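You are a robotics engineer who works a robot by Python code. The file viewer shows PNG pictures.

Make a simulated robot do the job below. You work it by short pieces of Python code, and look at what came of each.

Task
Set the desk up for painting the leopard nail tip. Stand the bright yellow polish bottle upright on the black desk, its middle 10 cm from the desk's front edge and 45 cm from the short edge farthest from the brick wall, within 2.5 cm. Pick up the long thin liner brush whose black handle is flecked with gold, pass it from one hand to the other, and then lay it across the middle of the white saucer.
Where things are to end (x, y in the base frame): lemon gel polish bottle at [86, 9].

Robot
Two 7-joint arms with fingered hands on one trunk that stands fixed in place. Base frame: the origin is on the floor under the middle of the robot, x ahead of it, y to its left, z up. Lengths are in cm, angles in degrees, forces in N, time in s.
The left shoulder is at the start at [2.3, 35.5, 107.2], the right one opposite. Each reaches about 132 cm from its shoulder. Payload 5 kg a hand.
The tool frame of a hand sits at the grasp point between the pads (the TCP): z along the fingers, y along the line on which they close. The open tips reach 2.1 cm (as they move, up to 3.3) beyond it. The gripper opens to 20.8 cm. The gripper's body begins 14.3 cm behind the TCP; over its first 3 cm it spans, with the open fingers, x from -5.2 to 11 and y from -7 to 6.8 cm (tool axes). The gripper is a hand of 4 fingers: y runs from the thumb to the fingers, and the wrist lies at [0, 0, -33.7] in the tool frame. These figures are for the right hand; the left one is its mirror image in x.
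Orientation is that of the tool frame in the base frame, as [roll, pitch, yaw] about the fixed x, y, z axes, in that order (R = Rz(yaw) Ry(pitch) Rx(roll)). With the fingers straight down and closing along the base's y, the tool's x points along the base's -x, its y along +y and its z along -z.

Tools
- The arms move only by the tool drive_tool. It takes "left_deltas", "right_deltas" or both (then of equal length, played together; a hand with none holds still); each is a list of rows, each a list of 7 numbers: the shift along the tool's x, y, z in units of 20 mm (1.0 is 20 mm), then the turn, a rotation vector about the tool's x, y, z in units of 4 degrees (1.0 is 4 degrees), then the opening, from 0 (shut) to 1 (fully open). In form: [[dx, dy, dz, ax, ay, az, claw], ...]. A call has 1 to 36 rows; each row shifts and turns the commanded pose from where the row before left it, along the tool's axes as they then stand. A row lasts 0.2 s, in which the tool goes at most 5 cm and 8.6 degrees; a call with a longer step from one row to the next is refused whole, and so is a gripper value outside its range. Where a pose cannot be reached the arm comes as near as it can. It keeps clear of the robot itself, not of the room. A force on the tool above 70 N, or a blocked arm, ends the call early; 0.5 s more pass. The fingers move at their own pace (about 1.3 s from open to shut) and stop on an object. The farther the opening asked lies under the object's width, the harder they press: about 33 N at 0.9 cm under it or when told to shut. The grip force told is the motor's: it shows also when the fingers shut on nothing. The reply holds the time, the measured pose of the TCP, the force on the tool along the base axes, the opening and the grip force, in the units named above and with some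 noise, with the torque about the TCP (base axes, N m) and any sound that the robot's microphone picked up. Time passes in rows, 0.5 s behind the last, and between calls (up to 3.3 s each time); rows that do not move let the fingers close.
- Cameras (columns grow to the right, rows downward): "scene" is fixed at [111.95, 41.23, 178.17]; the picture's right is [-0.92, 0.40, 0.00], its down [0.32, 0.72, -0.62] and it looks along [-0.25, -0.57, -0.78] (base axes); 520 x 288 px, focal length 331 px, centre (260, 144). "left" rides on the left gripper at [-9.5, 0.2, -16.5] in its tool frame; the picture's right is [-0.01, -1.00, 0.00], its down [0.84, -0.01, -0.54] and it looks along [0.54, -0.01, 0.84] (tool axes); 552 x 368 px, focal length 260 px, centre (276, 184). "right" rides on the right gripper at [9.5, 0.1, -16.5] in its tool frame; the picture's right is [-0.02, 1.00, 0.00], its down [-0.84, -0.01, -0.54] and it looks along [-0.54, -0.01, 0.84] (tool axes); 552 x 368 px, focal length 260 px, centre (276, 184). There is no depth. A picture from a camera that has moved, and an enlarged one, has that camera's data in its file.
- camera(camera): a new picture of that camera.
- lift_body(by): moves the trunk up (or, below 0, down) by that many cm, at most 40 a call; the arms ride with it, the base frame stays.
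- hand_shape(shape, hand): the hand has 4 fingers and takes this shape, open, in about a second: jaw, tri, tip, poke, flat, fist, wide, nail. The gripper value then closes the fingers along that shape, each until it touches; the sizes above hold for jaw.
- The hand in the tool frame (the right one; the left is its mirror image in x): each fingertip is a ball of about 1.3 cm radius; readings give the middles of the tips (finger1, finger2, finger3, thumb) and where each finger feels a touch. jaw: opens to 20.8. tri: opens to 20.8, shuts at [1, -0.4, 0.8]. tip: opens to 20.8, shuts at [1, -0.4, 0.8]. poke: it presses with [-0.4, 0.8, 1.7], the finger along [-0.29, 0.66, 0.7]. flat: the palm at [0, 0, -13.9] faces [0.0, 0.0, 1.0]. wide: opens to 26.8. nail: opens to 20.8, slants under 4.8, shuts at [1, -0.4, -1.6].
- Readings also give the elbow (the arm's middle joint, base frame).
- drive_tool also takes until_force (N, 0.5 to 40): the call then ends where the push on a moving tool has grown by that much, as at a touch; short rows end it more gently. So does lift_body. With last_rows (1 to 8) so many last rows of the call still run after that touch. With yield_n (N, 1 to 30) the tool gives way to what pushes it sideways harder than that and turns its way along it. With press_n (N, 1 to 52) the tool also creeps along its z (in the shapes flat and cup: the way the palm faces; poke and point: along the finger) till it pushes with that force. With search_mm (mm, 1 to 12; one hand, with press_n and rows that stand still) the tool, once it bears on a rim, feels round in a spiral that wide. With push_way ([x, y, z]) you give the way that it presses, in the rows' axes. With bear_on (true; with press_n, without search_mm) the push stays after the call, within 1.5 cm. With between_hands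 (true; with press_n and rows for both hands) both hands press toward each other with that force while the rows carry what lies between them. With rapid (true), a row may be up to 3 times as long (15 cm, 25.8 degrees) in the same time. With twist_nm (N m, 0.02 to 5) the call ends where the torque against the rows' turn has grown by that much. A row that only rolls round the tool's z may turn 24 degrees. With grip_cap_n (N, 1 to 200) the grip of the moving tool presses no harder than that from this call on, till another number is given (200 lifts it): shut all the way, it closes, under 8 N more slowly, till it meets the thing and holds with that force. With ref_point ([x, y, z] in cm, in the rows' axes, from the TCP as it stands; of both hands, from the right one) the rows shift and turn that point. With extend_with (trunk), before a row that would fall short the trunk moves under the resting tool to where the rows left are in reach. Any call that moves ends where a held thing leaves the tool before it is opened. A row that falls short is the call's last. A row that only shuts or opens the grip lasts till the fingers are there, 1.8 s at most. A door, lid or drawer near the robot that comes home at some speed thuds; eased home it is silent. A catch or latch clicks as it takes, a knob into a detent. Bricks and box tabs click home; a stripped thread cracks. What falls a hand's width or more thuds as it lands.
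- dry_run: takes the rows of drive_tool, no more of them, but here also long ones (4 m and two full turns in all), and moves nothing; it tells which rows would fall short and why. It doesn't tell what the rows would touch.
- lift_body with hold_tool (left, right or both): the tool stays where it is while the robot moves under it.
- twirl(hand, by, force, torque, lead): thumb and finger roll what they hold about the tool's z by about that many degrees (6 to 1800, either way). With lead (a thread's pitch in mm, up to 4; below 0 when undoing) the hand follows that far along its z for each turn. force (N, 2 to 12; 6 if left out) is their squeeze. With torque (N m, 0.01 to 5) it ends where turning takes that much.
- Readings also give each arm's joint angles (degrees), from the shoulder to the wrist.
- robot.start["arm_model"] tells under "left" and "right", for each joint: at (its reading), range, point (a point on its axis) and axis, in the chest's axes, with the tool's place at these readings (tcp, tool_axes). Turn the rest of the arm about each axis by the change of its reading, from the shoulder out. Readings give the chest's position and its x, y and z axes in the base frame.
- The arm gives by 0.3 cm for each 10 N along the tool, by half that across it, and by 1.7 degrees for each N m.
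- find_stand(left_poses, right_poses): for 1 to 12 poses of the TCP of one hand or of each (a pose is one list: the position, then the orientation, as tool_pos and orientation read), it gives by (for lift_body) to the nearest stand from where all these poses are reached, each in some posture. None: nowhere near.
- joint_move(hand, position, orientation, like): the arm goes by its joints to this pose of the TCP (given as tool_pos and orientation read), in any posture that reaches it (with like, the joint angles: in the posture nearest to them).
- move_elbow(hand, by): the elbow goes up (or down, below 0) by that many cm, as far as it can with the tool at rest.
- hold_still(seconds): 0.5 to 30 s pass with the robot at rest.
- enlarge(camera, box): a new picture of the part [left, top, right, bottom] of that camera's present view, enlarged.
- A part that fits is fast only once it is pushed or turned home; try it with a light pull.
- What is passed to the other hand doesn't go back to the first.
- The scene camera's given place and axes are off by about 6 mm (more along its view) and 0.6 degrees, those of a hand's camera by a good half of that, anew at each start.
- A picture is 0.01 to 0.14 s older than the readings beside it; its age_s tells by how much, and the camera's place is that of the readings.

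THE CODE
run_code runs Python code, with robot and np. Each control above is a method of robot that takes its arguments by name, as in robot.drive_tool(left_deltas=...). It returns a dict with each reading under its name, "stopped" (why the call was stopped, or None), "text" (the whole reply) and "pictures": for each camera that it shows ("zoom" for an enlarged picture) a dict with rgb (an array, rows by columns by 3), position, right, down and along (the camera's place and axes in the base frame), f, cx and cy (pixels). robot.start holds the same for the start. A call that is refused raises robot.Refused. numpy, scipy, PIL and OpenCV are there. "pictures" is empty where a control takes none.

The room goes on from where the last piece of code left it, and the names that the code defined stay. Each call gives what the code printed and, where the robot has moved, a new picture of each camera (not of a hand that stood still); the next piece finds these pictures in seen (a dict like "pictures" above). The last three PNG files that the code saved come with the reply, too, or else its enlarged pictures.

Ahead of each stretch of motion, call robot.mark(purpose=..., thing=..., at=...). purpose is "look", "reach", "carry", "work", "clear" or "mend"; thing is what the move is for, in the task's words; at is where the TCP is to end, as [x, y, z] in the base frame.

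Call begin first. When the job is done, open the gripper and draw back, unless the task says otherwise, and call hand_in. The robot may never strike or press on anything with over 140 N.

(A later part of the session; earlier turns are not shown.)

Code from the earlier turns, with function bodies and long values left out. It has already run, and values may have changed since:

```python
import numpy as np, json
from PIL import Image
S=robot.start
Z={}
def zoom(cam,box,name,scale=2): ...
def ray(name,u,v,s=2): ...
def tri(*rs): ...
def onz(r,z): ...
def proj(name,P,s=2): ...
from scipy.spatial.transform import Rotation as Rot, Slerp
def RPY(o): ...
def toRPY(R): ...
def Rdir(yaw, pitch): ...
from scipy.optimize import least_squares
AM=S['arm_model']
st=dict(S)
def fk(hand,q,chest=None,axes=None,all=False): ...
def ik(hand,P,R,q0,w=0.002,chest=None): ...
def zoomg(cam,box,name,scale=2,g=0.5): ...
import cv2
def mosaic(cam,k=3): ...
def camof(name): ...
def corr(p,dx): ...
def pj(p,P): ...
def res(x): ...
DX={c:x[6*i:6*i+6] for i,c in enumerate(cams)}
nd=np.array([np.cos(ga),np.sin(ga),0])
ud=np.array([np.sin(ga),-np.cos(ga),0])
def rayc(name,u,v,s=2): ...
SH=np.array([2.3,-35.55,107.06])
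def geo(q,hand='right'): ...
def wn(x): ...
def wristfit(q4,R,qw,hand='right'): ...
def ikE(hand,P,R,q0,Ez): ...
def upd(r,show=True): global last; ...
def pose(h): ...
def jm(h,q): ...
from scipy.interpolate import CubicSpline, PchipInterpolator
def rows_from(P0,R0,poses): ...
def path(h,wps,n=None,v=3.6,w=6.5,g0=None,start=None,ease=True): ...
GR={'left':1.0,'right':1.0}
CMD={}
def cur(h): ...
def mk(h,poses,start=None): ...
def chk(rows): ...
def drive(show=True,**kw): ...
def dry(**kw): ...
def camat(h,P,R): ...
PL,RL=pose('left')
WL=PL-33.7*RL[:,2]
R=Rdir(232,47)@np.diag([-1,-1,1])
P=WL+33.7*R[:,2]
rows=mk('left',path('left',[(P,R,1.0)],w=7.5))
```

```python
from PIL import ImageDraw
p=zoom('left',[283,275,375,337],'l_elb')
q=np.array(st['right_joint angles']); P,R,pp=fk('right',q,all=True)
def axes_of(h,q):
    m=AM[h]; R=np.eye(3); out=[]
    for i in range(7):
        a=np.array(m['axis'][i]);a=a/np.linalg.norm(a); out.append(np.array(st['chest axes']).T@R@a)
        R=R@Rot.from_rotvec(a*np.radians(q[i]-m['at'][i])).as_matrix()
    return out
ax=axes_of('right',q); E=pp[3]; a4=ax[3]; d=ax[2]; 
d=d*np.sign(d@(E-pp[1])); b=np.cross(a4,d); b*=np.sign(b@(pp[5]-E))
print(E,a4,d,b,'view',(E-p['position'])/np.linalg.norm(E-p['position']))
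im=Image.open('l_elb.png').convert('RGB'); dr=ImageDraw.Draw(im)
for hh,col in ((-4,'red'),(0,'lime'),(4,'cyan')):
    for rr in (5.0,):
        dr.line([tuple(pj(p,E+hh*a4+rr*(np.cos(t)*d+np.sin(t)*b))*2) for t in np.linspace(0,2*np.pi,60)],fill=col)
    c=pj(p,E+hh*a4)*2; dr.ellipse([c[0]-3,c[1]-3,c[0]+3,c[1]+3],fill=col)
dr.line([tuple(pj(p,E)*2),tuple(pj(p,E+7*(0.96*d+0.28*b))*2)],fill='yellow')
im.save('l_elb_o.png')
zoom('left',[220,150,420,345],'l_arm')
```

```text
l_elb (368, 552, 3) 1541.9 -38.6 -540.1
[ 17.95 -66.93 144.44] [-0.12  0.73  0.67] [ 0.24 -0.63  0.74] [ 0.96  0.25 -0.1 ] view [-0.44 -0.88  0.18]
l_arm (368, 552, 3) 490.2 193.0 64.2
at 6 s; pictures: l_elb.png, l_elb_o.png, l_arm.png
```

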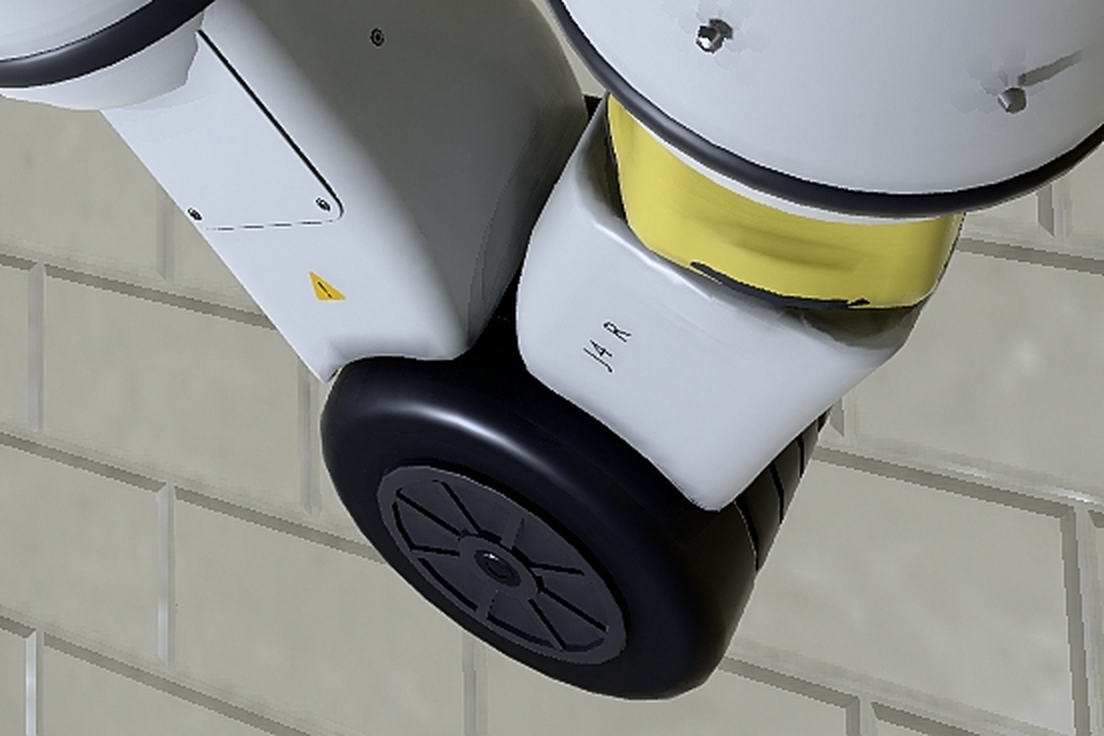

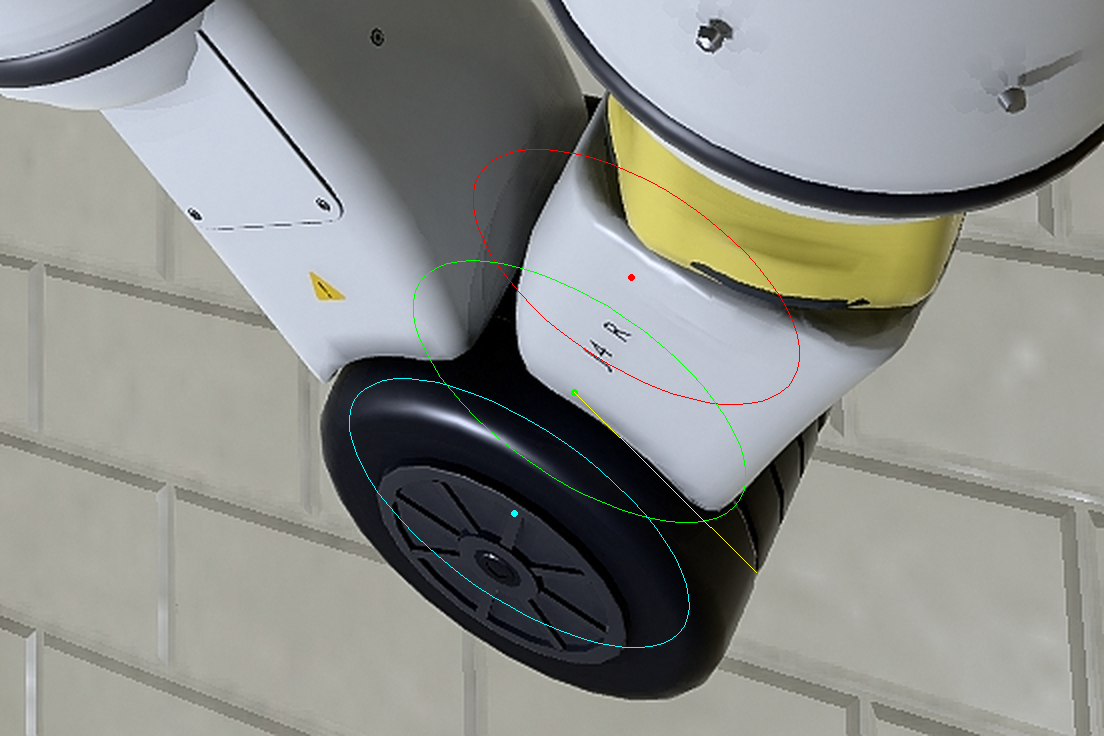

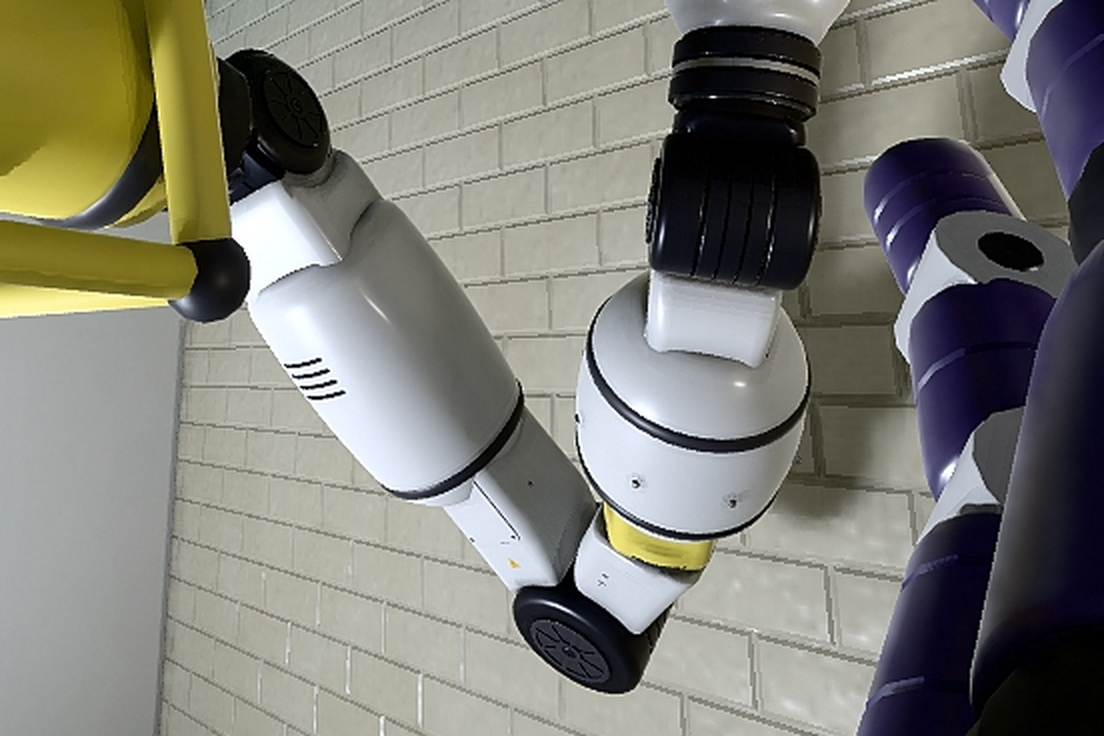

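```python
p=Z['l_elb']
# silhouette side lines of the drum
def dist_to_axis(u,v,off=np.zeros(3)):
    o,dd=ray('l_elb',u,v); nn=np.cross(dd,a4); nn/=np.linalg.norm(nn); return (o-E-off)@nn
for uv in [(322,415),(330,385),(758,572),(782,523),(806,465),(830,412),(745,610),(497,566)]: print(uv,round(dist_to_axis(*uv),2))
Z['Mleft2']=mosaic('left'); Image.fromarray(Z['Mleft2']['rgb']).save('Mleft2.png')
Z['Mscene2']=mosaic('scene'); Image.fromarray(Z['Mscene2']['rgb']).save('Mscene2.png')
```

```text
(322, 415) 5.53
(330, 385) 5.73
(758, 572) -6.15
(782, 523) -6.21
(806, 465) -6.19
(830, 412) -6.22
(745, 610) -6.22
(497, 566) -0.23
at 6 s; pictures: Mleft2.png, Mscene2.png
```

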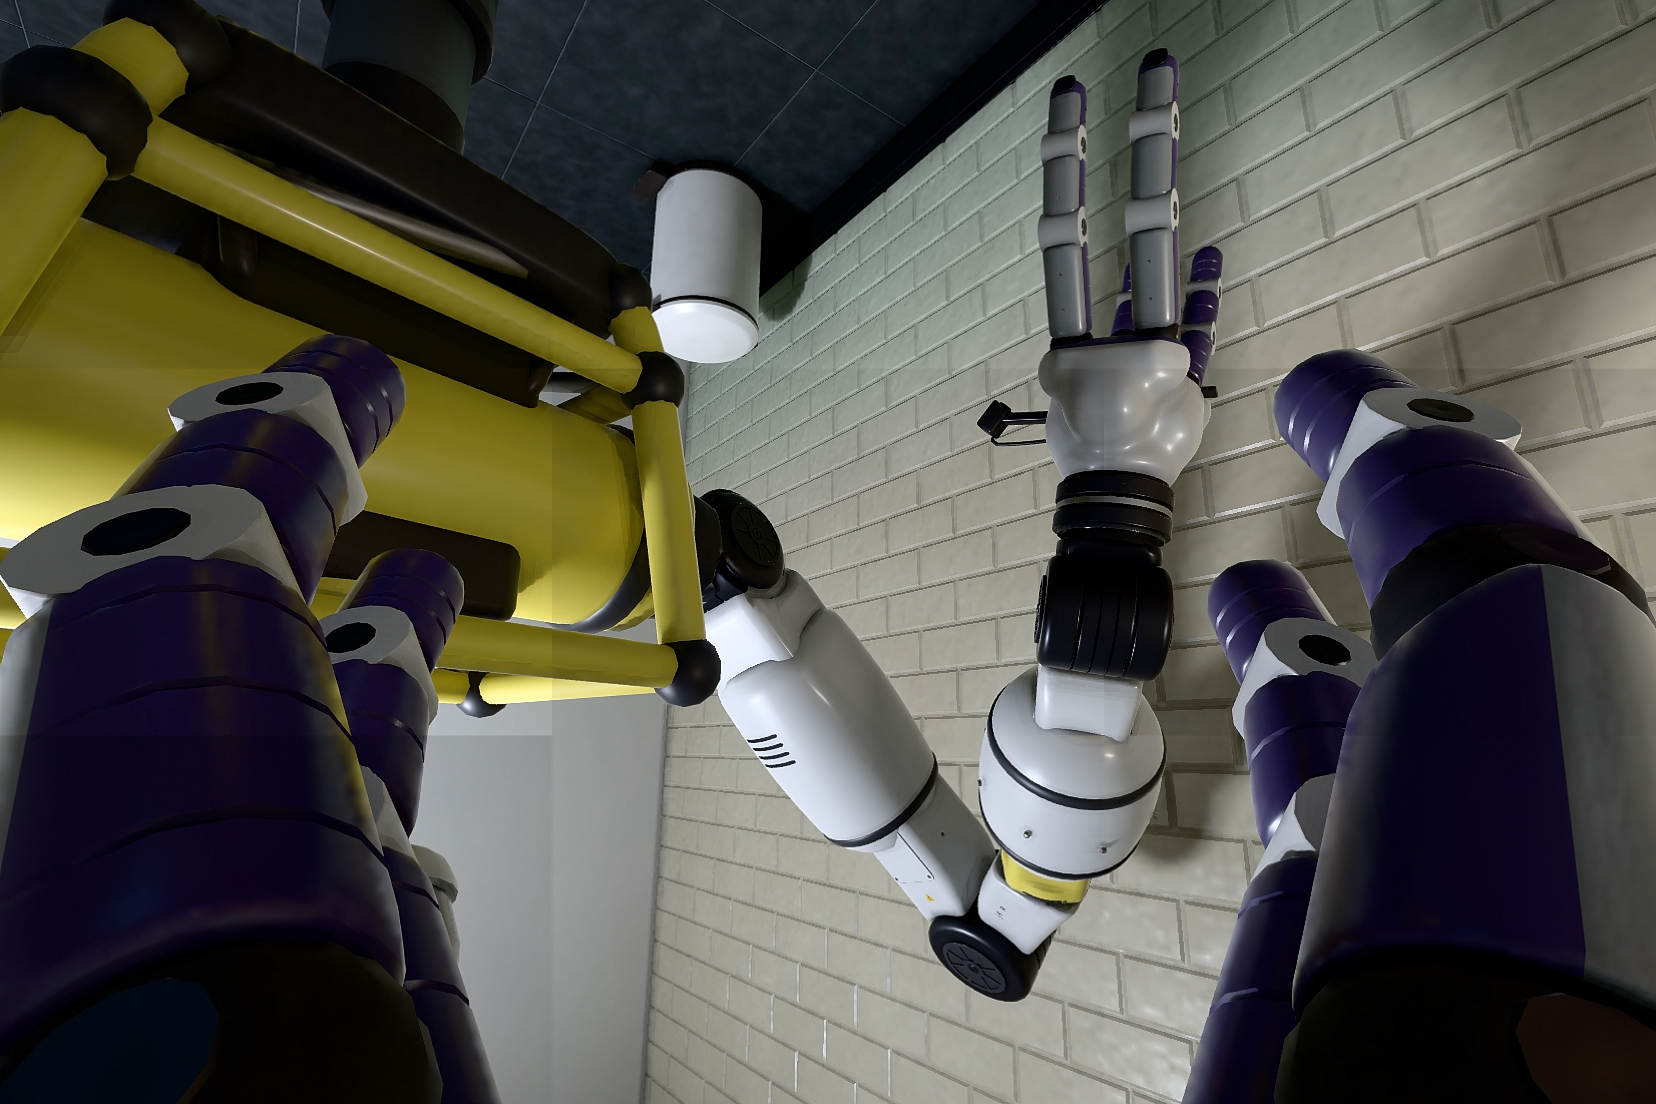

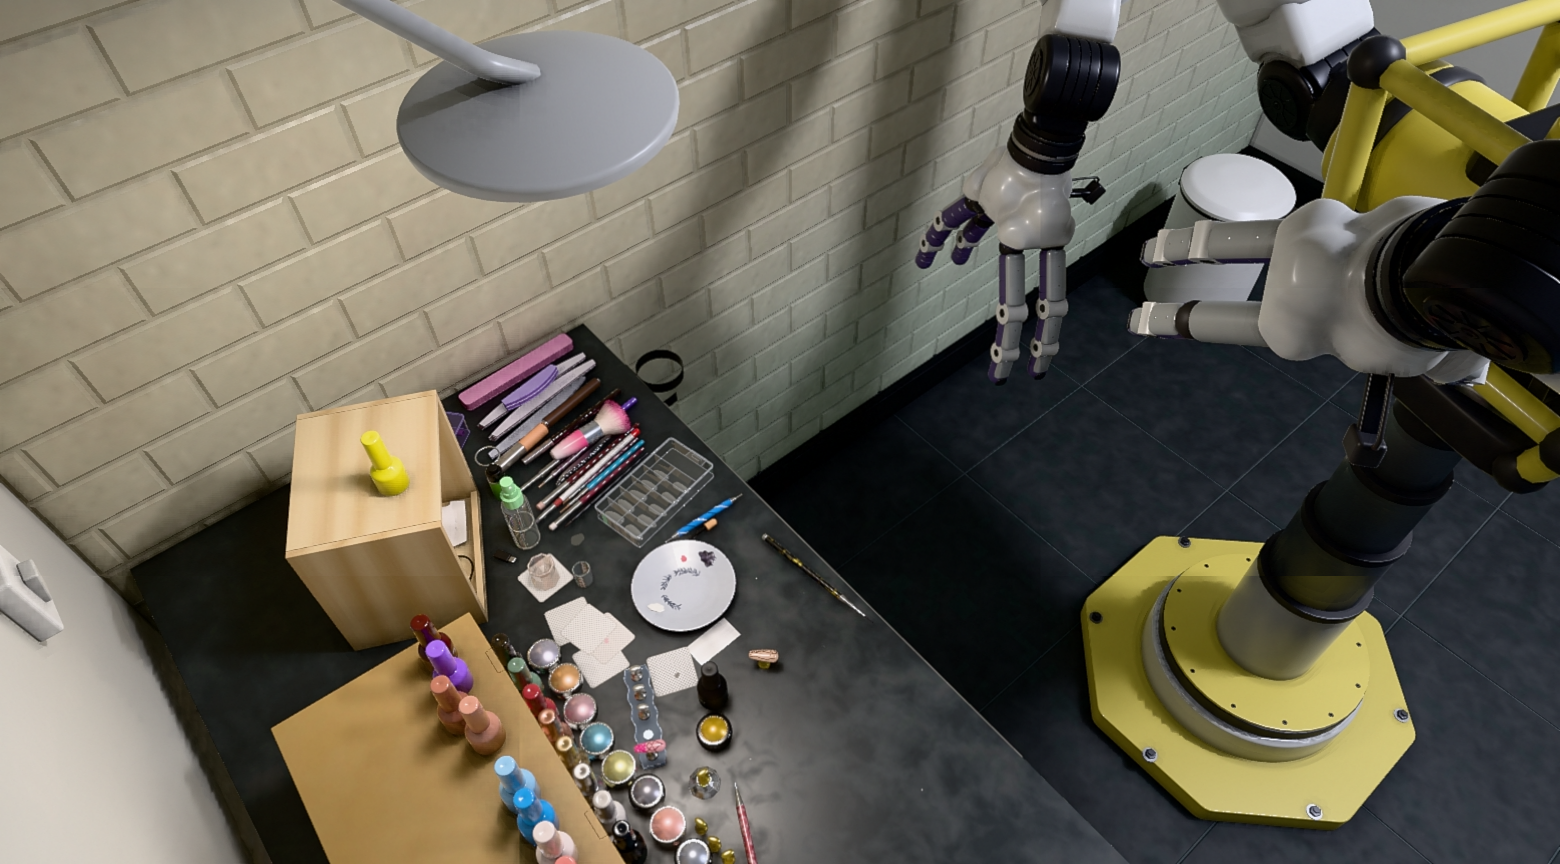

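```python
# camera corrections in tool frame
R0={h:RPY(S[h+'_orientation']) for h in('left','right')}
DT={h:np.r_[R0[h].T@DX[h][:3],R0[h].T@DX[h][3:]] for h in R0}
def cc(p,cam,R=None):
    if cam=='scene': return corr(p,DX['scene'])
    if R is None: R=pose(cam)[1]
    return corr(p,np.r_[R@DT[cam][:3],R@DT[cam][3:]])
CS=cc(Z['Mscene2'],'scene'); CL=cc(Z['Mleft2'],'left'); CR=cc(Z['Mright'],'right',R0['right'])
def warpwall(C,w,srange,zrange,res=0.2):
    s,z=np.meshgrid(np.arange(*srange,res),np.arange(*zrange,res))
    X=np.array([SH[0],SH[1],0])+w*ud+s[...,None]*nd+z[...,None]*np.array([0,0,1.])
    d=X-C['position']; ww=d@C['along']; u=C['cx']+C['f']*(d@C['right'])/ww-.5; v=C['cy']+C['f']*(d@C['down'])/ww-.5
    g=cv2.remap(cv2.cvtColor(C['rgb'],cv2.COLOR_RGB2GRAY).astype(np.float32),u.astype(np.float32),v.astype(np.float32),cv2.INTER_LINEAR)
    return g
def hp(g): return (cv2.GaussianBlur(g,(0,0),1.2)-cv2.GaussianBlur(g,(0,0),6))/(cv2.GaussianBlur(g,(0,0),10)+5)
for nm,A,B,sr,zr in (('scene-right',CS,CR,(10,45),(15,70)),('scene-left',CS,CL,(0,35),(15,55)),('left-right',CL,CR,(10,35),(15,55))):
    sc=[]
    ws=np.arange(52,60,0.2)
    for w in ws:
        a,b_=hp(warpwall(A,w,sr,zr)),hp(warpwall(B,w,sr,zr)); a=np.clip(a,-.05,.05); b_=np.clip(b_,-.05,.05); sc.append(np.corrcoef(a.ravel(),b_.ravel())[0,1])
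    print(nm,ws[np.argmax(sc)],np.round(sc,2))
Image.fromarray(np.hstack([warpwall(C,56,(-30,60),(0,110))[::-1] for C in (CS,CL,CR)]).astype(np.uint8)).save('wall.png')
```

```text
scene-right 56.600000000000065 [-0.13 -0.12 -0.09 -0.08 -0.06 -0.02 -0.02 -0.04 -0.07 -0.11 -0.16 -0.19 -0.18 -0.16 -0.1  -0.01  0.08  0.2   0.33  0.47  0.58  0.69  0.76  0.76  0.71  0.62
  0.51  0.4   0.28  0.18  0.1   0.03 -0.02 -0.05 -0.07 -0.08 -0.08 -0.07 -0.07 -0.06]
scene-left 54.400000000000034 [ 0.03  0.03  0.04  0.04  0.05  0.07  0.1   0.13  0.16  0.18  0.2   0.22  0.23  0.23  0.22  0.2   0.18  0.14  0.1   0.06  0.02 -0.   -0.02 -0.03 -0.05 -0.05
 -0.06 -0.07 -0.06 -0.06 -0.06 -0.06 -0.05 -0.05 -0.04 -0.04 -0.03 -0.02 -0.01 -0.  ]
left-right 55.40000000000005 [ 0.04  0.04  0.05  0.05  0.05  0.03  0.01 -0.01 -0.04 -0.07 -0.08 -0.08 -0.06 -0.    0.07  0.15  0.24  0.27  0.22  0.12  0.03 -0.04 -0.06 -0.05 -0.02  0.
  0.02  0.04  0.06  0.08  0.09  0.1   0.11  0.12  0.13  0.13  0.14  0.14  0.15  0.15]
at 6 s; pictures: wall.png
```

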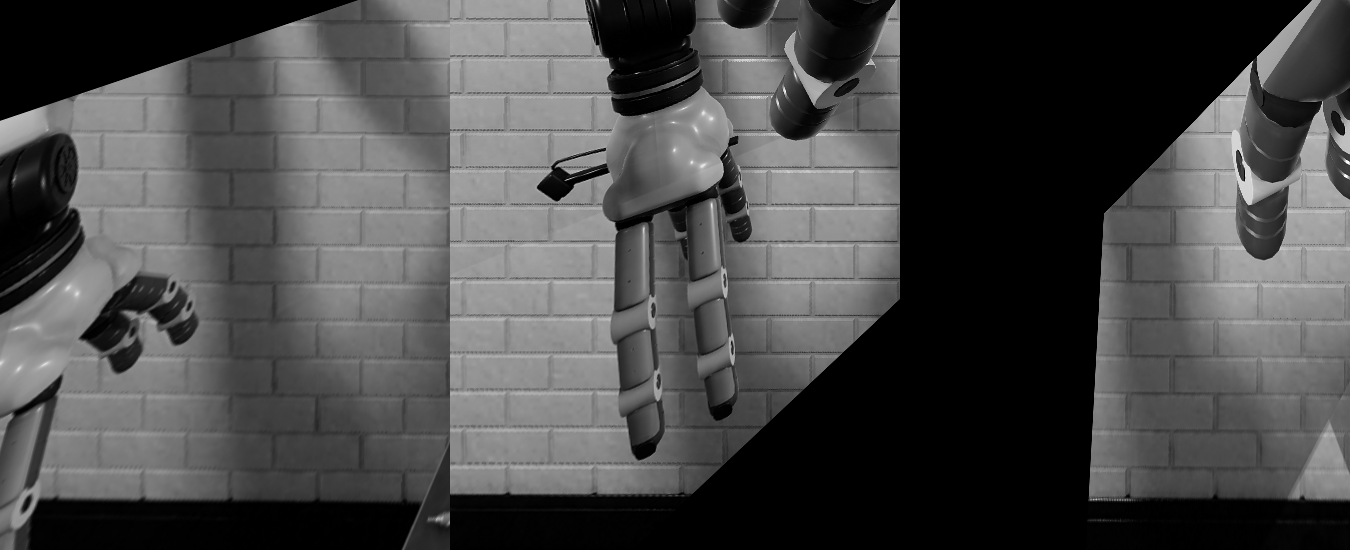

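```python
def rc(C,u,v,s=1):
    d=C['along']+C['right']*((u+.5)/s-C['cx'])/C['f']+C['down']*((v+.5)/s-C['cy'])/C['f']; return np.array(C['position'],float),d/np.linalg.norm(d)
for nm,a,b_ in (('top fr',(1375,60),(690,672)),('mid fr',(1322,248),(657,378)),('low fr',(1320,303),(628,288)),('bin top',(1238,188),(708,332)),('shoulder cap',(1283,97),(753,535))):
    print(nm,tri(rc(CS,*a),rc(CL,*b_)))
def body(q,h='right',g=11.7):
    P,R,pp=fk(h,q,all=True); ax=axes_of(h,q); E=pp[3]; W=pp[5]
    fa=ax[4]*np.sign(ax[4]@(W-E))
    pts=[(W,6.5),(W-14*fa,7.5),(W-22*fa,7.5),(W-30*fa,7.5),(W-38*fa,5.5)]
    for x,y,z,r_ in ((0,0,-24,6),(0,0,-17,8),(10,0,-16.5,3),(3,g,0.8,1.8),(-3,g,0.8,1.8),(3,-g,0.8,1.8),(-3,-g,0.8,1.8),(3,10,-7,2.5),(-3,10,-7,2.5),(3,-10,-7,2.5),(-3,-10,-7,2.5)):
        pts.append((P+R@np.array([x if h=='right' else -x,y,z]),r_))
    s=abs(ax[3]@ud); sup=wn(E)+6*np.sqrt(1-s*s)+5.6*s
    return P,R,E,W,sup,pts
def boxd(p,lo,hi): return np.linalg.norm(np.maximum(np.maximum(np.array(lo)-p,p-np.array(hi)),0))
c_far=onz(rc(cc(Z['Mleft'],'left',R0['left']),437,271),74.8); print('far corner',c_far,'target',c_far+45*ud+10*nd)
def clear(q):
    P,R,E,W,sup,pts=body(q)
    wall=min(56-wn(p)-r_ for p,r_ in pts)
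    trunk=min(min(boxd(p,[-22,-29,68],[19,29,124]),np.hypot(*p[:2])-10 if p[2]<70 else 99)-r_ for p,r_ in pts)
    desk=min(boxd(np.array([(p-c_far)@nd,(p-c_far)@ud,p[2]]),[-6,0,0],[60,120,85])-r_ for p,r_ in pts)
    floor=min(p[2]-r_ for p,r_ in pts)
    return 56-sup,wall,trunk,desk,floor
def seg(qa,qb,n=41):
    qa,qb=np.array(qa,float),np.array(qb,float); T=np.linspace(0,1,n)
    C=np.array([clear(qa+(qb-qa)*t) for t in T]); Ps=np.array([fk('right',qa+(qb-qa)*t)[0] for t in T])
    u=Ps[-1]-Ps[0]; L=np.linalg.norm(u); u/=L; s=np.clip((Ps-Ps[0])@u,0,L); dev=np.linalg.norm(Ps-Ps[0]-s[:,None]*u,axis=1).max()
    sink=min(Ps[0,2],Ps[-1,2])-Ps[:,2].min()
    return C.min(0),dev,sink,Ps[-1],np.linalg.norm(np.diff(Ps,axis=0),axis=1).sum()
qn=np.array(st['right_joint angles'])
W_=[qn,[-15,130,-60,135,-80,45,155],[-12,115,-140,130,-90,45,150],[-40,72,-140,125,-100,45,150],[-10,62,-70,120,-110,45,145],[40,45,-50,125,-125,50,140]]
for a,b_ in zip(W_,W_[1:]): print(seg(a,b_))
```

```text
top fr (array([ 15.58, -21.92, 120.86]), [0.08692329646408392, 0.0869232964640669])
mid fr (array([ 13.36, -18.38,  97.03]), [0.19019022049408782, 0.19019022049409923])
low fr (array([ 12.05, -15.77,  89.51]), [0.18457051860608487, 0.1845705186060815])
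bin top (array([-52.14, -83.07,  40.42]), [0.5256149573574584, 0.5256149573574658])
shoulder cap (array([  6.82, -37.38, 105.12]), [0.2524420639729892, 0.25244206397299906])
far corner [63.5  49.25 74.8 ] target [85.49  8.73 74.8 ]
(array([ 7.42,  4.52, 14.72, 24.35, 53.55]), np.float64(11.41104346944555), np.float64(0.26100464495273457), array([ -3.46, -73.33,  62.99]), np.float64(70.57432749413846))
(array([ 2.32,  4.  , 27.82, 65.22, 53.46]), np.float64(13.141630303642387), np.float64(0.0), array([-61.1 , -51.75, 106.02]), np.float64(81.12811102594193))
(array([ 0.28,  5.8 , 27.5 , 96.18, 90.09]), np.float64(1.6350901408575964), np.float64(0.0), array([-66.26, -43.9 , 128.53]), np.float64(24.680033900959977))
(array([ 6.8 , 14.52,  2.04, 65.95, 21.73]), np.float64(27.00648611059832), np.float64(0.0), array([ -8.97, -23.42,  30.19]), np.float64(131.7839971390444))
(array([ 7.51, 14.52, -0.54, -1.22, 20.59]), np.float64(14.315721595045089), np.float64(0.40952268020031113), array([67.18, -6.59, 74.05]), np.float64(95.46043255873894))
at 6 s; pictures: none, as the robot has not moved
```

```python
def sup(j1,j2,j3,rho=0.0):
    q=[j1,j2,j3,130,0,0,0]; E=fk('right',q,all=True)[2][3]; s=abs(axes_of('right',q)[3]@ud)
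    return 56-(wn(E)+(6-rho)*np.sqrt(1-s*s)+(5.6-rho)*s+rho)
J2=[115,110,105,100,95,90,85,80,75,70,65]
for j3,J1 in ((-141,(-50,-40,-30,-20,-10,0,10)),(-146,(-40,-30,-20,-10,0,10)),(141,(0,10,20,30,40,50)),(10,(150,164,170)),(20,(150,164)),(0,(0,))):
    print('j3',j3,J2)
    for j1 in J1: print('  j1',j1,np.array([sup(j1,j2,j3) for j2 in J2]))
```

```text
j3 -141 [115, 110, 105, 100, 95, 90, 85, 80, 75, 70, 65]
  j1 -50 [-0.33 -0.63 -0.51  0.02  0.96  1.66  2.66  4.05  5.82  7.96 10.44]
  j1 -40 [ 0.25 -0.21 -0.26  0.1   0.87  1.94  2.77  4.    5.6   7.58  9.91]
  j1 -30 [0.93 0.28 0.04 0.21 0.79 1.76 2.84 3.88 5.3  7.09 9.24]
  j1 -20 [1.69 0.84 0.39 0.35 0.71 1.47 2.63 3.69 4.91 6.5  8.45]
  j1 -10 [2.51 1.45 0.78 0.51 0.65 1.19 2.12 3.44 4.45 5.83 7.58]
  j1 0 [3.36 2.07 1.18 0.68 0.59 0.9  1.61 2.71 3.93 5.1  6.63]
  j1 10 [4.21 2.7  1.59 0.86 0.54 0.62 1.11 1.99 3.26 4.32 5.64]
j3 -146 [115, 110, 105, 100, 95, 90, 85, 80, 75, 70, 65]
  j1 -40 [ 0.36 -0.1  -0.15  0.21  0.99  1.8   2.6   3.8   5.38  7.33  9.65]
  j1 -30 [1.05 0.4  0.16 0.33 0.91 1.9  2.68 3.68 5.07 6.85 8.98]
  j1 -20 [1.83 0.97 0.52 0.48 0.85 1.62 2.72 3.51 4.69 6.26 8.2 ]
  j1 -10 [2.66 1.58 0.91 0.64 0.78 1.33 2.27 3.28 4.25 5.6  7.33]
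  j1 0 [3.52 2.22 1.32 0.82 0.73 1.04 1.76 2.87 3.75 4.88 6.39]
  j1 10 [4.37 2.85 1.72 1.   0.67 0.76 1.25 2.14 3.21 4.12 5.42]
j3 141 [115, 110, 105, 100, 95, 90, 85, 80, 75, 70, 65]
  j1 0 [6.49 4.98 3.85 2.6  1.53 0.86 0.59 0.72 1.25 2.18 3.5 ]
  j1 10 [7.44 5.72 4.38 3.33 2.04 1.14 0.64 0.54 0.84 1.54 2.64]
  j1 20 [8.32 6.4  4.84 3.66 2.55 1.43 0.7  0.38 0.45 0.93 1.82]
  j1 30 [9.12 7.   5.24 3.85 2.84 1.72 0.77 0.23 0.1  0.37 1.04]
  j1 40 [ 9.81  7.51  5.56  3.98  2.78  1.98  0.85  0.12 -0.22 -0.14  0.35]
  j1 50 [10.36  7.9   5.79  4.04  2.67  1.7   0.94  0.03 -0.48 -0.57 -0.25]
j3 10 [115, 110, 105, 100, 95, 90, 85, 80, 75, 70, 65]
  j1 150 [7.83 5.75 4.06 2.77 1.88 1.41 1.35 0.94 0.79 1.07 1.76]
  j1 164 [6.72 4.94 3.55 2.55 1.97 1.81 1.49 1.22 1.38 1.95 2.94]
  j1 170 [6.2  4.55 3.3  2.44 2.   1.97 1.47 1.35 1.64 2.35 3.47]
j3 20 [115, 110, 105, 100, 95, 90, 85, 80, 75, 70, 65]
  j1 150 [8.28 6.19 4.47 3.14 2.21 1.69 1.27 0.69 0.52 0.78 1.45]
  j1 164 [7.17 5.37 3.95 2.92 2.29 1.9  1.21 0.94 1.08 1.63 2.6 ]
j3 0 [115, 110, 105, 100, 95, 90, 85, 80, 75, 70, 65]
  j1 0 [ 2.72  1.35  0.38 -0.17 -0.31 -0.07 -0.32 -0.14  0.44  1.44  2.84]
at 6 s; pictures: none, as the robot has not moved
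```

```python
def fkb(h,Q):
    m=AM[h]; Q=np.atleast_2d(Q); N=len(Q); R=np.tile(np.eye(3),(N,1,1)); t=np.zeros((N,3)); pts=[];axs=[]
    for i in range(7):
        a=np.array(m['axis'][i]);a=a/np.linalg.norm(a);p=np.array(m['point'][i])
        pts.append(R@p+t); axs.append(R@a)
        K=np.array([[0,-a[2],a[1]],[a[2],0,-a[0]],[-a[1],a[0],0]]); th=np.radians(Q[:,i]-m['at'][i])[:,None,None]
        Ri=np.eye(3)+np.sin(th)*K+(1-np.cos(th))*K@K
        t=np.einsum('nij,nj->ni',R,p-Ri@p)+t; R=R@Ri
    C=np.array(st['chest axes']).T; c=np.array(st['chest position'])
    return (R@np.array(m['tcp'])+t)@C.T+c, C@R@np.array(m['tool_axes']).T, [x@C.T+c for x in pts],[x@C.T for x in axs]
HP=np.array([(0,0,-24,6),(0,0,-17,8),(10,0,-16.5,3)]+[(x,y,0.8,1.8) for x in(3,-3) for y in(11.7,-11.7)]+[(x,y,-7,2.5) for x in(3,-3) for y in(10,-10)])
def clearb(Q):
    P,R,pp,ax=fkb('right',Q); E,W=pp[3],pp[5]; fa=ax[4]*np.sign(np.sum(ax[4]*(W-E),1))[:,None]
    X=np.concatenate([np.stack([W-k*fa for k in(0,14,22,30,38)],1),P[:,None]+np.einsum('nij,kj->nki',R,HP[:,:3])],1); r_=np.r_[6.5,7.5,7.5,7.5,5.5,HP[:,3]]
    s=np.abs(ax[3]@ud); el=56-((E-SH)@ud+6*np.sqrt(1-s*s)+5.6*s)
    wall=(56-(X-SH)@ud-r_).min(1)
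    trunk=(np.linalg.norm(np.maximum(np.maximum(np.array([-19,-25,85])-X,X-np.array([19,25,125])),0),axis=2)-r_).min(1)
    left=(np.linalg.norm(X-np.array([52,7,124]),axis=2)-r_-16).min(1)
    fwd=np.where(X[...,2]>112,84-X[...,0]-r_,50).min(1)
    return np.c_[el,wall,trunk,left,fwd],P
def segb(qa,qb,n=25):
    Q=np.linspace(qa,qb,n); C,Ps=clearb(Q)
    u=Ps[-1]-Ps[0]; L=np.linalg.norm(u); u=u/L; s=np.clip((Ps-Ps[0])@u,0,L); dev=np.linalg.norm(Ps-Ps[0]-s[:,None]*u,axis=1)
    return C,dev,min(Ps[0,2],Ps[-1,2])-Ps[:,2],Ps
qF,e=ikE('right',np.array([76,-32,103.]),Rdir(3,27),np.array([80,35,-70,120,-130,40,140.]),103); print(qF,e)
qn=np.array(st['right_joint angles']); lo,hi=np.array(AM['right']['range']).T
def cost(x):
    Ws=np.vstack([qn,x.reshape(-1,7),qF]); r=[]
    for a,b_ in zip(Ws,Ws[1:]):
        C,dev,sink,Ps=segb(a,b_)
        r+=list(np.maximum(np.array([1.7,8,8,8,3])-C,0).ravel()*np.tile([30,3,3,3,3],len(C)))+list(3*np.maximum(dev-17,0))+list(3*np.maximum(sink-3,0))+list((b_-a)*0.1)+[0.05*np.linalg.norm(np.diff(Ps,axis=0),axis=1).sum()]
    return np.array(r)
for x0 in (np.array([[65,135,30,138,-80,45,155],[140,115,50,135,-90,45,150],[160,75,-20,135,-100,45,150],[135,45,-45,135,-115,45,145]],float),):
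    k=len(x0); s=least_squares(cost,x0.ravel(),bounds=(np.tile(lo+8,k),np.tile(hi-8,k)),max_nfev=150)
    Ws=np.vstack([qn,s.x.reshape(-1,7),qF]); print(s.cost)
    for a,b_ in zip(Ws,Ws[1:]):
        C,dev,sink,Ps=segb(a,b_,61); print(b_,C.min(0),round(dev.max(),1),round(sink.max(),1),Ps[-1])
```

```text
[  79.48   56.45  -61.08  134.2  -140.22   85.35  156.78] 3.095421153532554e-05
Traceback (most recent call last):
  File "code24", line 35, in <module>
    k=len(x0); s=least_squares(cost,x0.ravel(),bounds=(np.tile(lo+8,k),np.tile(hi-8,k)),max_nfev=150)
                 ~~~~~~~~~~~~~^^^^^^^^^^^^^^^^^^^^^^^^^^^^^^^^^^^^^^^^^^^^^^^^^^^^^^^^^^^^^^^^^^^^^^^
ValueError: Initial guess is outside of provided bounds
at 6 s; pictures: none, as the robot has not moved
```

```python
for pos in ([84,-30,100],[88,-30,101]):
  for Ez in (85,95,103):
    q,e=ikE('right',np.array(pos,float),Rdir(0,27),np.array([80,35,-70,120,40,-60,-30.]),Ez); print(pos,Ez,q,round(e,2),clearb(q)[0])
qF,e=ikE('right',np.array([86,-30,101.]),Rdir(0,27),np.array([80,35,-70,120,40,-60,-30.]),92)
qFB=qF.copy(); qFA=qF+np.array([0,0,0,0,-180,0,180]); qFA[5]*=-1
SOL={}
for nm,qF,wr in (('A',qFA,[[-80,45,155],[-90,45,150],[-100,45,150],[-125,55,145]]),('B',qFB,[[-50,25,115],[-25,5,70],[-10,-10,45],[10,-40,10]])):
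    x0=np.c_[np.array([[65,135,30,135],[140,115,50,135],[160,75,-20,135],[125,45,-45,130]],float),wr]
    k=len(x0); s=least_squares(cost,x0.ravel(),bounds=(np.tile(lo+8,k),np.tile(hi-8,k)),max_nfev=120)
    Ws=np.vstack([qn,s.x.reshape(-1,7),qF]); print(nm,s.cost); SOL[nm]=Ws
    for a,b_ in zip(Ws,Ws[1:]):
        C,dev,sink,Ps=segb(a,b_,61); print(b_,C.min(0),round(dev.max(),1),round(sink.max(),1),Ps[-1])
```

```text
[84, -30, 100] 85 [ 55.63  35.03 -35.81 124.15  22.32 -94.91 -43.83] 0.0 [[11.23 17.86 27.54 15.56 23.54]]
[84, -30, 100] 95 [ 68.58  45.2  -53.02 124.15  29.55 -88.22 -30.17] 0.0 [[ 5.62 12.74 28.24 15.56 23.54]]
[84, -30, 100] 103 [ 81.63  50.11 -68.91 124.14  33.66 -82.56 -20.96] 0.0 [[ 3.92 10.7  28.41 15.56 23.54]]
[88, -30, 101] 85 [ 56.71  32.07 -34.49 118.4   21.44 -92.82 -47.5 ] 0.0 [[12.9  18.93 30.26 15.76 19.54]]
[88, -30, 101] 95 [ 69.33  42.76 -52.22 118.4   29.49 -86.03 -33.34] 0.0 [[ 6.71 13.34 30.91 15.76 19.54]]
[88, -30, 101] 103 [ 81.91  47.85 -68.13 118.4   34.06 -80.25 -23.98] 0.0 [[ 4.81 11.11 31.06 15.76 19.54]]
A 446.5895276982888
[ 68.01 116.56  21.55 135.8  -57.18  63.64 159.59] [10.24 17.13 12.13 15.55 25.99] 12.6 0.0 [ 28.46 -37.84 144.59]
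[156.65  89.96  24.84 135.71 -52.97  77.82 159.97] [ 1.96  8.68 10.55 29.79 50.  ] 11.2 0.0 [-28.02 -36.51 133.15]
[161.69  82.12  -9.62 136.   -54.08  91.42 159.94] [ 1.68  8.26  8.92 54.65 50.  ] 1.9 0.0 [ -5.7  -37.84 143.4 ]
[142.23  67.25 -28.88 136.   -55.57 106.57 161.59] [ 1.7   8.43  7.92 30.44 55.51] 2.6 0.0 [ 21.27 -35.81 137.49]
[  64.84   41.04  -46.56  121.18 -152.25   89.68  143.95] [ 1.69  8.5   7.92 11.96 -2.86] 17.5 0.0 [ 86.   -30.   100.99]
B 555.043539684214
[ 73.47 117.93  23.74 135.61 -33.07  43.5  122.47] [11.48 18.78  9.24  8.62 27.99] 16.9 0.0 [ 15.68 -23.16 149.15]
[157.7   88.13  16.93 135.58   2.11  19.29  90.72] [ 1.68  8.4   8.43 34.57 50.  ] 16.7 0.0 [-51.18 -25.55 112.21]
[161.75  81.28 -12.83 134.27  67.52 -40.11  63.72] [ 1.67  8.12 16.56 79.11 50.  ] 13.4 0.0 [-41.43 -39.08 159.04]
[ 144.35   60.1   -33.98  136.    123.08 -101.81   33.04] [ 1.83  8.27  7.95 27.1  57.61] 17.1 0.0 [ 22.   -28.74 137.77]
[ 64.84  41.04 -46.56 121.18  27.75 -89.68 -36.05] [ 3.23 10.57  8.7   9.86 -3.01] 17.3 0.0 [ 86. -30. 101.]
at 6 s; pictures: none, as the robot has not moved
```

```python
def clearb2(Q):
    C,P=clearb(Q); return C,P
qF,e=ikE('right',np.array([84,-30,101.]),Rdir(0,27),np.array([80,35,-70,120,40,-60,-30.]),88); print(qF)
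def cost(x):
    Ws=np.vstack([qn,x.reshape(-1,7),qF]); r=[]
    for a,b_ in zip(Ws,Ws[1:]):
        C,dev,sink,Ps=segb(a,b_)
        r+=list(np.maximum(np.array([1.72,8,10,10,0])-C,0).ravel()*np.tile([40,3,3,3,1],len(C)))+list(3*np.maximum(dev-17.5,0))+list(3*np.maximum(sink-3,0))+list((b_-a)*np.array([.05,.05,.05,.2,.15,.1,.1]))
    return np.array(r)
best=None
for x0 in (np.array([[65,130,25,135,-50,25,110],[150,100,45,135,-30,5,70],[161,77,-22,135,-15,-10,45],[120,45,-42,130,8,-50,5]],float),
           np.array([[70,130,25,135,-60,45,120],[155,98,40,135,-40,30,80],[161,77,-22,135,-20,10,50],[115,45,-42,130,5,-40,5]],float)):
    k=len(x0); s=least_squares(cost,x0.ravel(),bounds=(np.tile(lo+8.5,k),np.tile(hi-8.5,k)),max_nfev=150)
    Ws=np.vstack([qn,s.x.reshape(-1,7),qF]); print(s.cost)
    if best is None or s.cost<best[0]: best=(s.cost,Ws)
    for a,b_ in zip(Ws,Ws[1:]):
        C,dev,sink,Ps=segb(a,b_,61); print(b_,C.min(0),round(dev.max(),1),round(sink.max(),1),Ps[-1])
```

```text
[ 59.42  37.73 -39.55 123.92  25.06 -94.01 -40.42]
198.66126434966077
[ 75.09 119.67  25.2  134.74 -44.37  44.83 124.72] [12.72 18.88 11.19  9.84 26.39] 18.2 0.0 [ 15.77 -26.28 152.88]
[152.88  91.77  35.63 133.14 -28.68  33.46  79.77] [ 2.19  8.74  9.3  35.43 50.  ] 18.0 0.0 [-48.26 -25.29 109.58]
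[161.22  81.33 -12.19 135.32   4.75 -21.98  43.52] [ 1.64  8.02 16.7  78.91 50.  ] 7.4 0.0 [-56.74 -39.84 145.87]
[121.57  52.96 -42.65 135.33  14.38 -57.44   3.39] [ 1.71  8.38 19.98 33.55 44.15] 17.9 0.0 [ 28.28 -24.36 178.69]
[ 59.42  37.73 -39.55 123.92  25.06 -94.01 -40.42] [ 3.96 12.   18.01 15.15 -3.73] 17.9 0.0 [ 84. -30. 101.]
214.8933992144347
[ 70.35 124.54  25.88 132.87 -53.79  41.48 116.69] [13.34 18.88 14.14  9.97 23.93] 18.4 0.0 [ 19.11 -28.07 157.63]
[154.61  91.31  32.04 135.03 -37.11  33.49  75.1 ] [ 2.12  8.87  9.51 33.37 50.  ] 18.3 0.0 [-47.46 -25.14 113.56]
[161.11  79.57 -18.67 135.41 -14.76  -3.52  38.44] [ 1.63  8.11 15.04 76.71 50.  ] 3.7 0.0 [-48.87 -29.48 146.  ]
[112.33  48.56 -43.29 135.2    7.66 -43.6    0.85] [ 1.88  8.58 16.61 25.05 40.07] 17.7 0.0 [ 31.73 -15.26 173.82]
[ 59.42  37.73 -39.55 123.92  25.06 -94.01 -40.42] [ 4.79 13.12 16.33 12.8  -4.13] 17.7 0.0 [ 84. -30. 101.]
at 6 s; pictures: none, as the robot has not moved
```

```python
Ws=best[1].copy()
Ws[1]=[72,122,27,135,-47,46,124]
Ws[2]=[150,96,42,134,-30,35,80]
for a,b_ in zip(Ws,Ws[1:]):
    C,dev,sink,Ps=segb(a,b_,61); print(b_,C.min(0),round(dev.max(),1),round(sink.max(),1),Ps[-1])
robot.mark(purpose='reach',thing='yellow polish bottle',at=[float(a) for a in fk('right',Ws[1])[0]])
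r=jm('right',Ws[1])
print(clearb(np.array(st['right_joint angles']))[0], fk('right',st['right_joint angles'],all=True)[2][3])
```

```text
[ 72. 122.  27. 135. -47.  46. 124.] [13.34 18.88 11.29  9.67 26.12] 17.3 0.0 [ 18.06 -26.53 152.24]
[150.  96.  42. 134. -30.  35.  80.] [ 3.12 10.19  7.72 32.6  50.  ] 19.0 0.0 [-46.4  -22.73 108.31]
[161.22  81.33 -12.19 135.32   4.75 -21.98  43.52] [ 1.55  8.08 14.43 76.55 50.  ] 8.5 0.0 [-56.74 -39.84 145.87]
[121.57  52.96 -42.65 135.33  14.38 -57.44   3.39] [ 1.71  8.38 19.98 33.55 44.15] 17.9 0.0 [ 28.28 -24.36 178.69]
[ 59.42  37.73 -39.55 123.92  25.06 -94.01 -40.42] [ 3.96 12.   18.01 15.15 -3.73] 17.9 0.0 [ 84. -30. 101.]
Traceback (most recent call last):
  File "code27", line 8, in <module>
    r=jm('right',Ws[1])
  File "code15", line 10, in jm
    P,R=fk(h,q); return upd(robot.joint_move(hand=h,position=[float(a) for a in P],orientation=[float(a) for a in toRPY(Rot.from_matrix(R).as_matrix())],like=[float(a) for a in q]))
                            ~~~~~~~~~~~~~~~~^^^^^^^^^^^^^^^^^^^^^^^^^^^^^^^^^^^^^^^^^^^^^^^^^^^^^^^^^^^^^^^^^^^^^^^^^^^^^^^^^^^^^^^^^^^^^^^^^^^^^^^^^^^^^^^^^^^^^^^^^^^^^^^^^^^^^^^^
Refused: it found no way there; nothing moved
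at 6 s; pictures: scene
```

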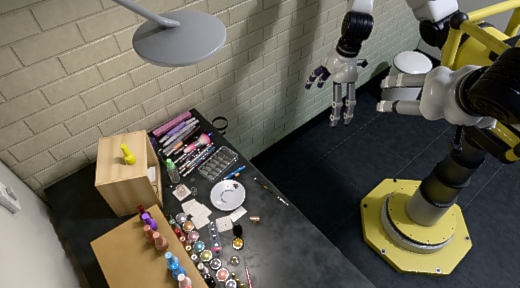

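```python
qn=np.array(st['right_joint angles'])
qa=np.array([45,124,18,136,-60,52,140.])
C,dev,sink,Ps=segb(qn,qa,61); print(C.min(0),dev.max(),sink.max(),Ps[-1])
robot.mark(purpose='reach',thing='yellow polish bottle',at=[float(a) for a in fk('right',qa)[0]])
r=jm('right',qa)
print(clearb(np.array(st['right_joint angles']))[0], fk('right',st['right_joint angles'],all=True)[2][3])
```

```text
[12.72 18.37 14.85 14.72 26.55] 7.163882104029625 0.0 [ 43.85 -36.53 134.66]
time_s: 11.1
left_tool_pos: [49.45, 4.77, 120.68]
left_orientation: [179.9, -43.0, -128.0]
left_wrist_force: [0.8, -0.5, -0.2]
left_moment: [-0.04, 0.01, 0.01]
left_opening: 20.77
left_grasp_force: 0.1
left_shape: jaw
left_fingertips: [[-2.83, 11.74, 0.81], [2.89, 11.74, 0.74], [2.92, -11.65, 0.89], [-2.91, -11.7, 0.77]]
left_joint angles: [122.6, 33.8, -89.8, 92.1, -23.6, 86.5, 28.7]
left_elbow: [40.01, 61.27, 130.28]
right_tool_pos: [43.84, -36.52, 134.56]
right_orientation: [159.1, 64.5, 173.2]
right_wrist_force: [-0.1, -0.4, 0.1]
right_moment: [-0.04, 0.01, 0.0]
right_opening: 20.78
right_grasp_force: 0.0
right_shape: tip
right_fingertips: [[2.91, 11.74, 0.89], [-2.86, 11.57, 0.9], [-2.87, -11.63, 0.93], [2.91, -11.75, 0.85]]
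right_joint angles: [50.5, 145.8, 2.8, 135.8, -35.3, 34.4, 117.0]
right_elbow: [-27.74, -64.07, 137.37]
trunk travel left (down, up): [-45.0, 17.1]
chest position: [0.32, -0.04, 107.25]
chest axes: [[0.9999, 0.0, -0.0126], [0.0, 1.0, -0.0001], [0.0126, 0.0001, 0.9999]]
[[29.29 29.74 15.03 17.34 33.88]] [-27.54 -64.06 137.35]
at 11 s; pictures: scene, right
```

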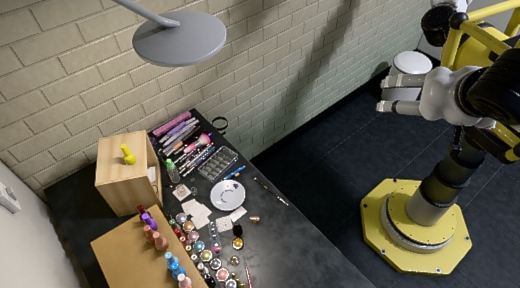

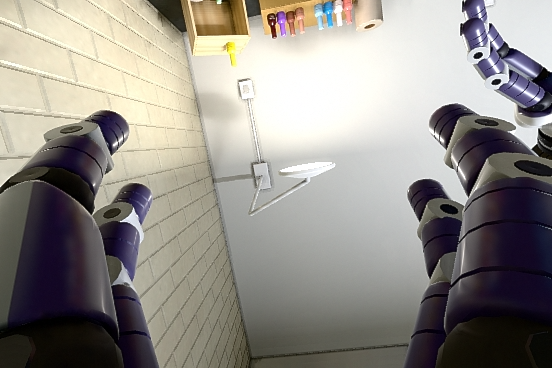

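```python
rows_left_look=rows
p=zoom('right',[222,140,360,232],'r_lamp'); Z['r_lamp_c']=cc(p,'right')
p=zoom('right',[186,10,278,72],'r_bot2'); Z['r_bot2_c']=cc(p,'right')
def jac(h,q):
    P,R,pp,ax=fkb(h,q); P=P[0]
    return P,R[0],np.array([np.r_[np.cross(a[0],P-p[0])/100,a[0]] for p,a in zip(pp,ax)]).T
def simik(h,q,poses,Wt=np.ones(7),sub=2,full=False):
    q=np.array(q,float); lo,hi=np.array(AM[h]['range']).T; out=[]
    Pp,Rp=fk(h,q)
    for P,R,_ in poses:
        rv=Rot.from_matrix(R@Rp.T).as_rotvec()
        for k in range(1,sub+1):
            Pt=Pp+(P-Pp)*k/sub; Rt=Rot.from_rotvec(rv*k/sub).as_matrix()@Rp
            for it in range(3):
                p,r_,J=jac(h,q); e=np.r_[(Pt-p)/100,Rot.from_matrix(Rt@r_.T).as_rotvec()]
                w=np.array(Wt,float).copy()
                for _ in range(3):
                    dq=np.degrees((J*w).T@np.linalg.solve((J*w)@J.T+1e-6*np.eye(6),e))
                    bad=((q+dq>hi+.3)&(dq>0))|((q+dq<lo-.3)&(dq<0))
                    if not (bad&(w>0)).any(): break
                    w[bad]=0
                q=q+dq
        out.append(q.copy()); Pp,Rp=P,R
    return np.array(out)
def poses_of(P,R,rows):
    out=[]
    for r_ in rows:
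        P=P+R@np.array(r_[:3])*2; R=R@Rot.from_rotvec(np.radians(np.array(r_[3:6])*4)).as_matrix(); out.append((P,R,r_[6]))
    return out
qL0=np.array([111.7,32.7,-74.3,92.4,-69.4,115.2,-30.4])
print(simik('left',qL0,poses_of(*fk('left',qL0),rows_left_look))[-1],'actual [122.7, 33.8, -89.9, 92.1, -23.6, 86.4, 28.8]')
d_=robot.dry_run(right_deltas=[[0,0,1,0,0,0,1]]); print({k:v for k,v in d_.items() if k!='pictures'})
```

```text
r_lamp (368, 552, 3) 1039.1 216.0 176.0
r_bot2 (368, 552, 3) 1541.9 537.2 1032.8
[112.39  32.85 -75.3   92.38 -32.12  90.48  36.98] actual [122.7, 33.8, -89.9, 92.1, -23.6, 86.4, 28.8]
{'stopped': None, 'text': 'every row is in reach\nright fingertips at the last pose, as now bent (base frame): [[42.7, -24.4, 132.6], [45.2, -24.7, 137.9], [50.1, -47.1, 134.4], [47.6, -47.0, 129.1]]', 'every row is in reach': '', 'right fingertips at the last pose, as now bent (base frame)': [[42.7, -24.4, 132.6], [45.2, -24.7, 137.9], [50.1, -47.1, 134.4], [47.6, -47.0, 129.1]]}
at 11 s; pictures: scene, r_lamp.png, r_bot2.png
```

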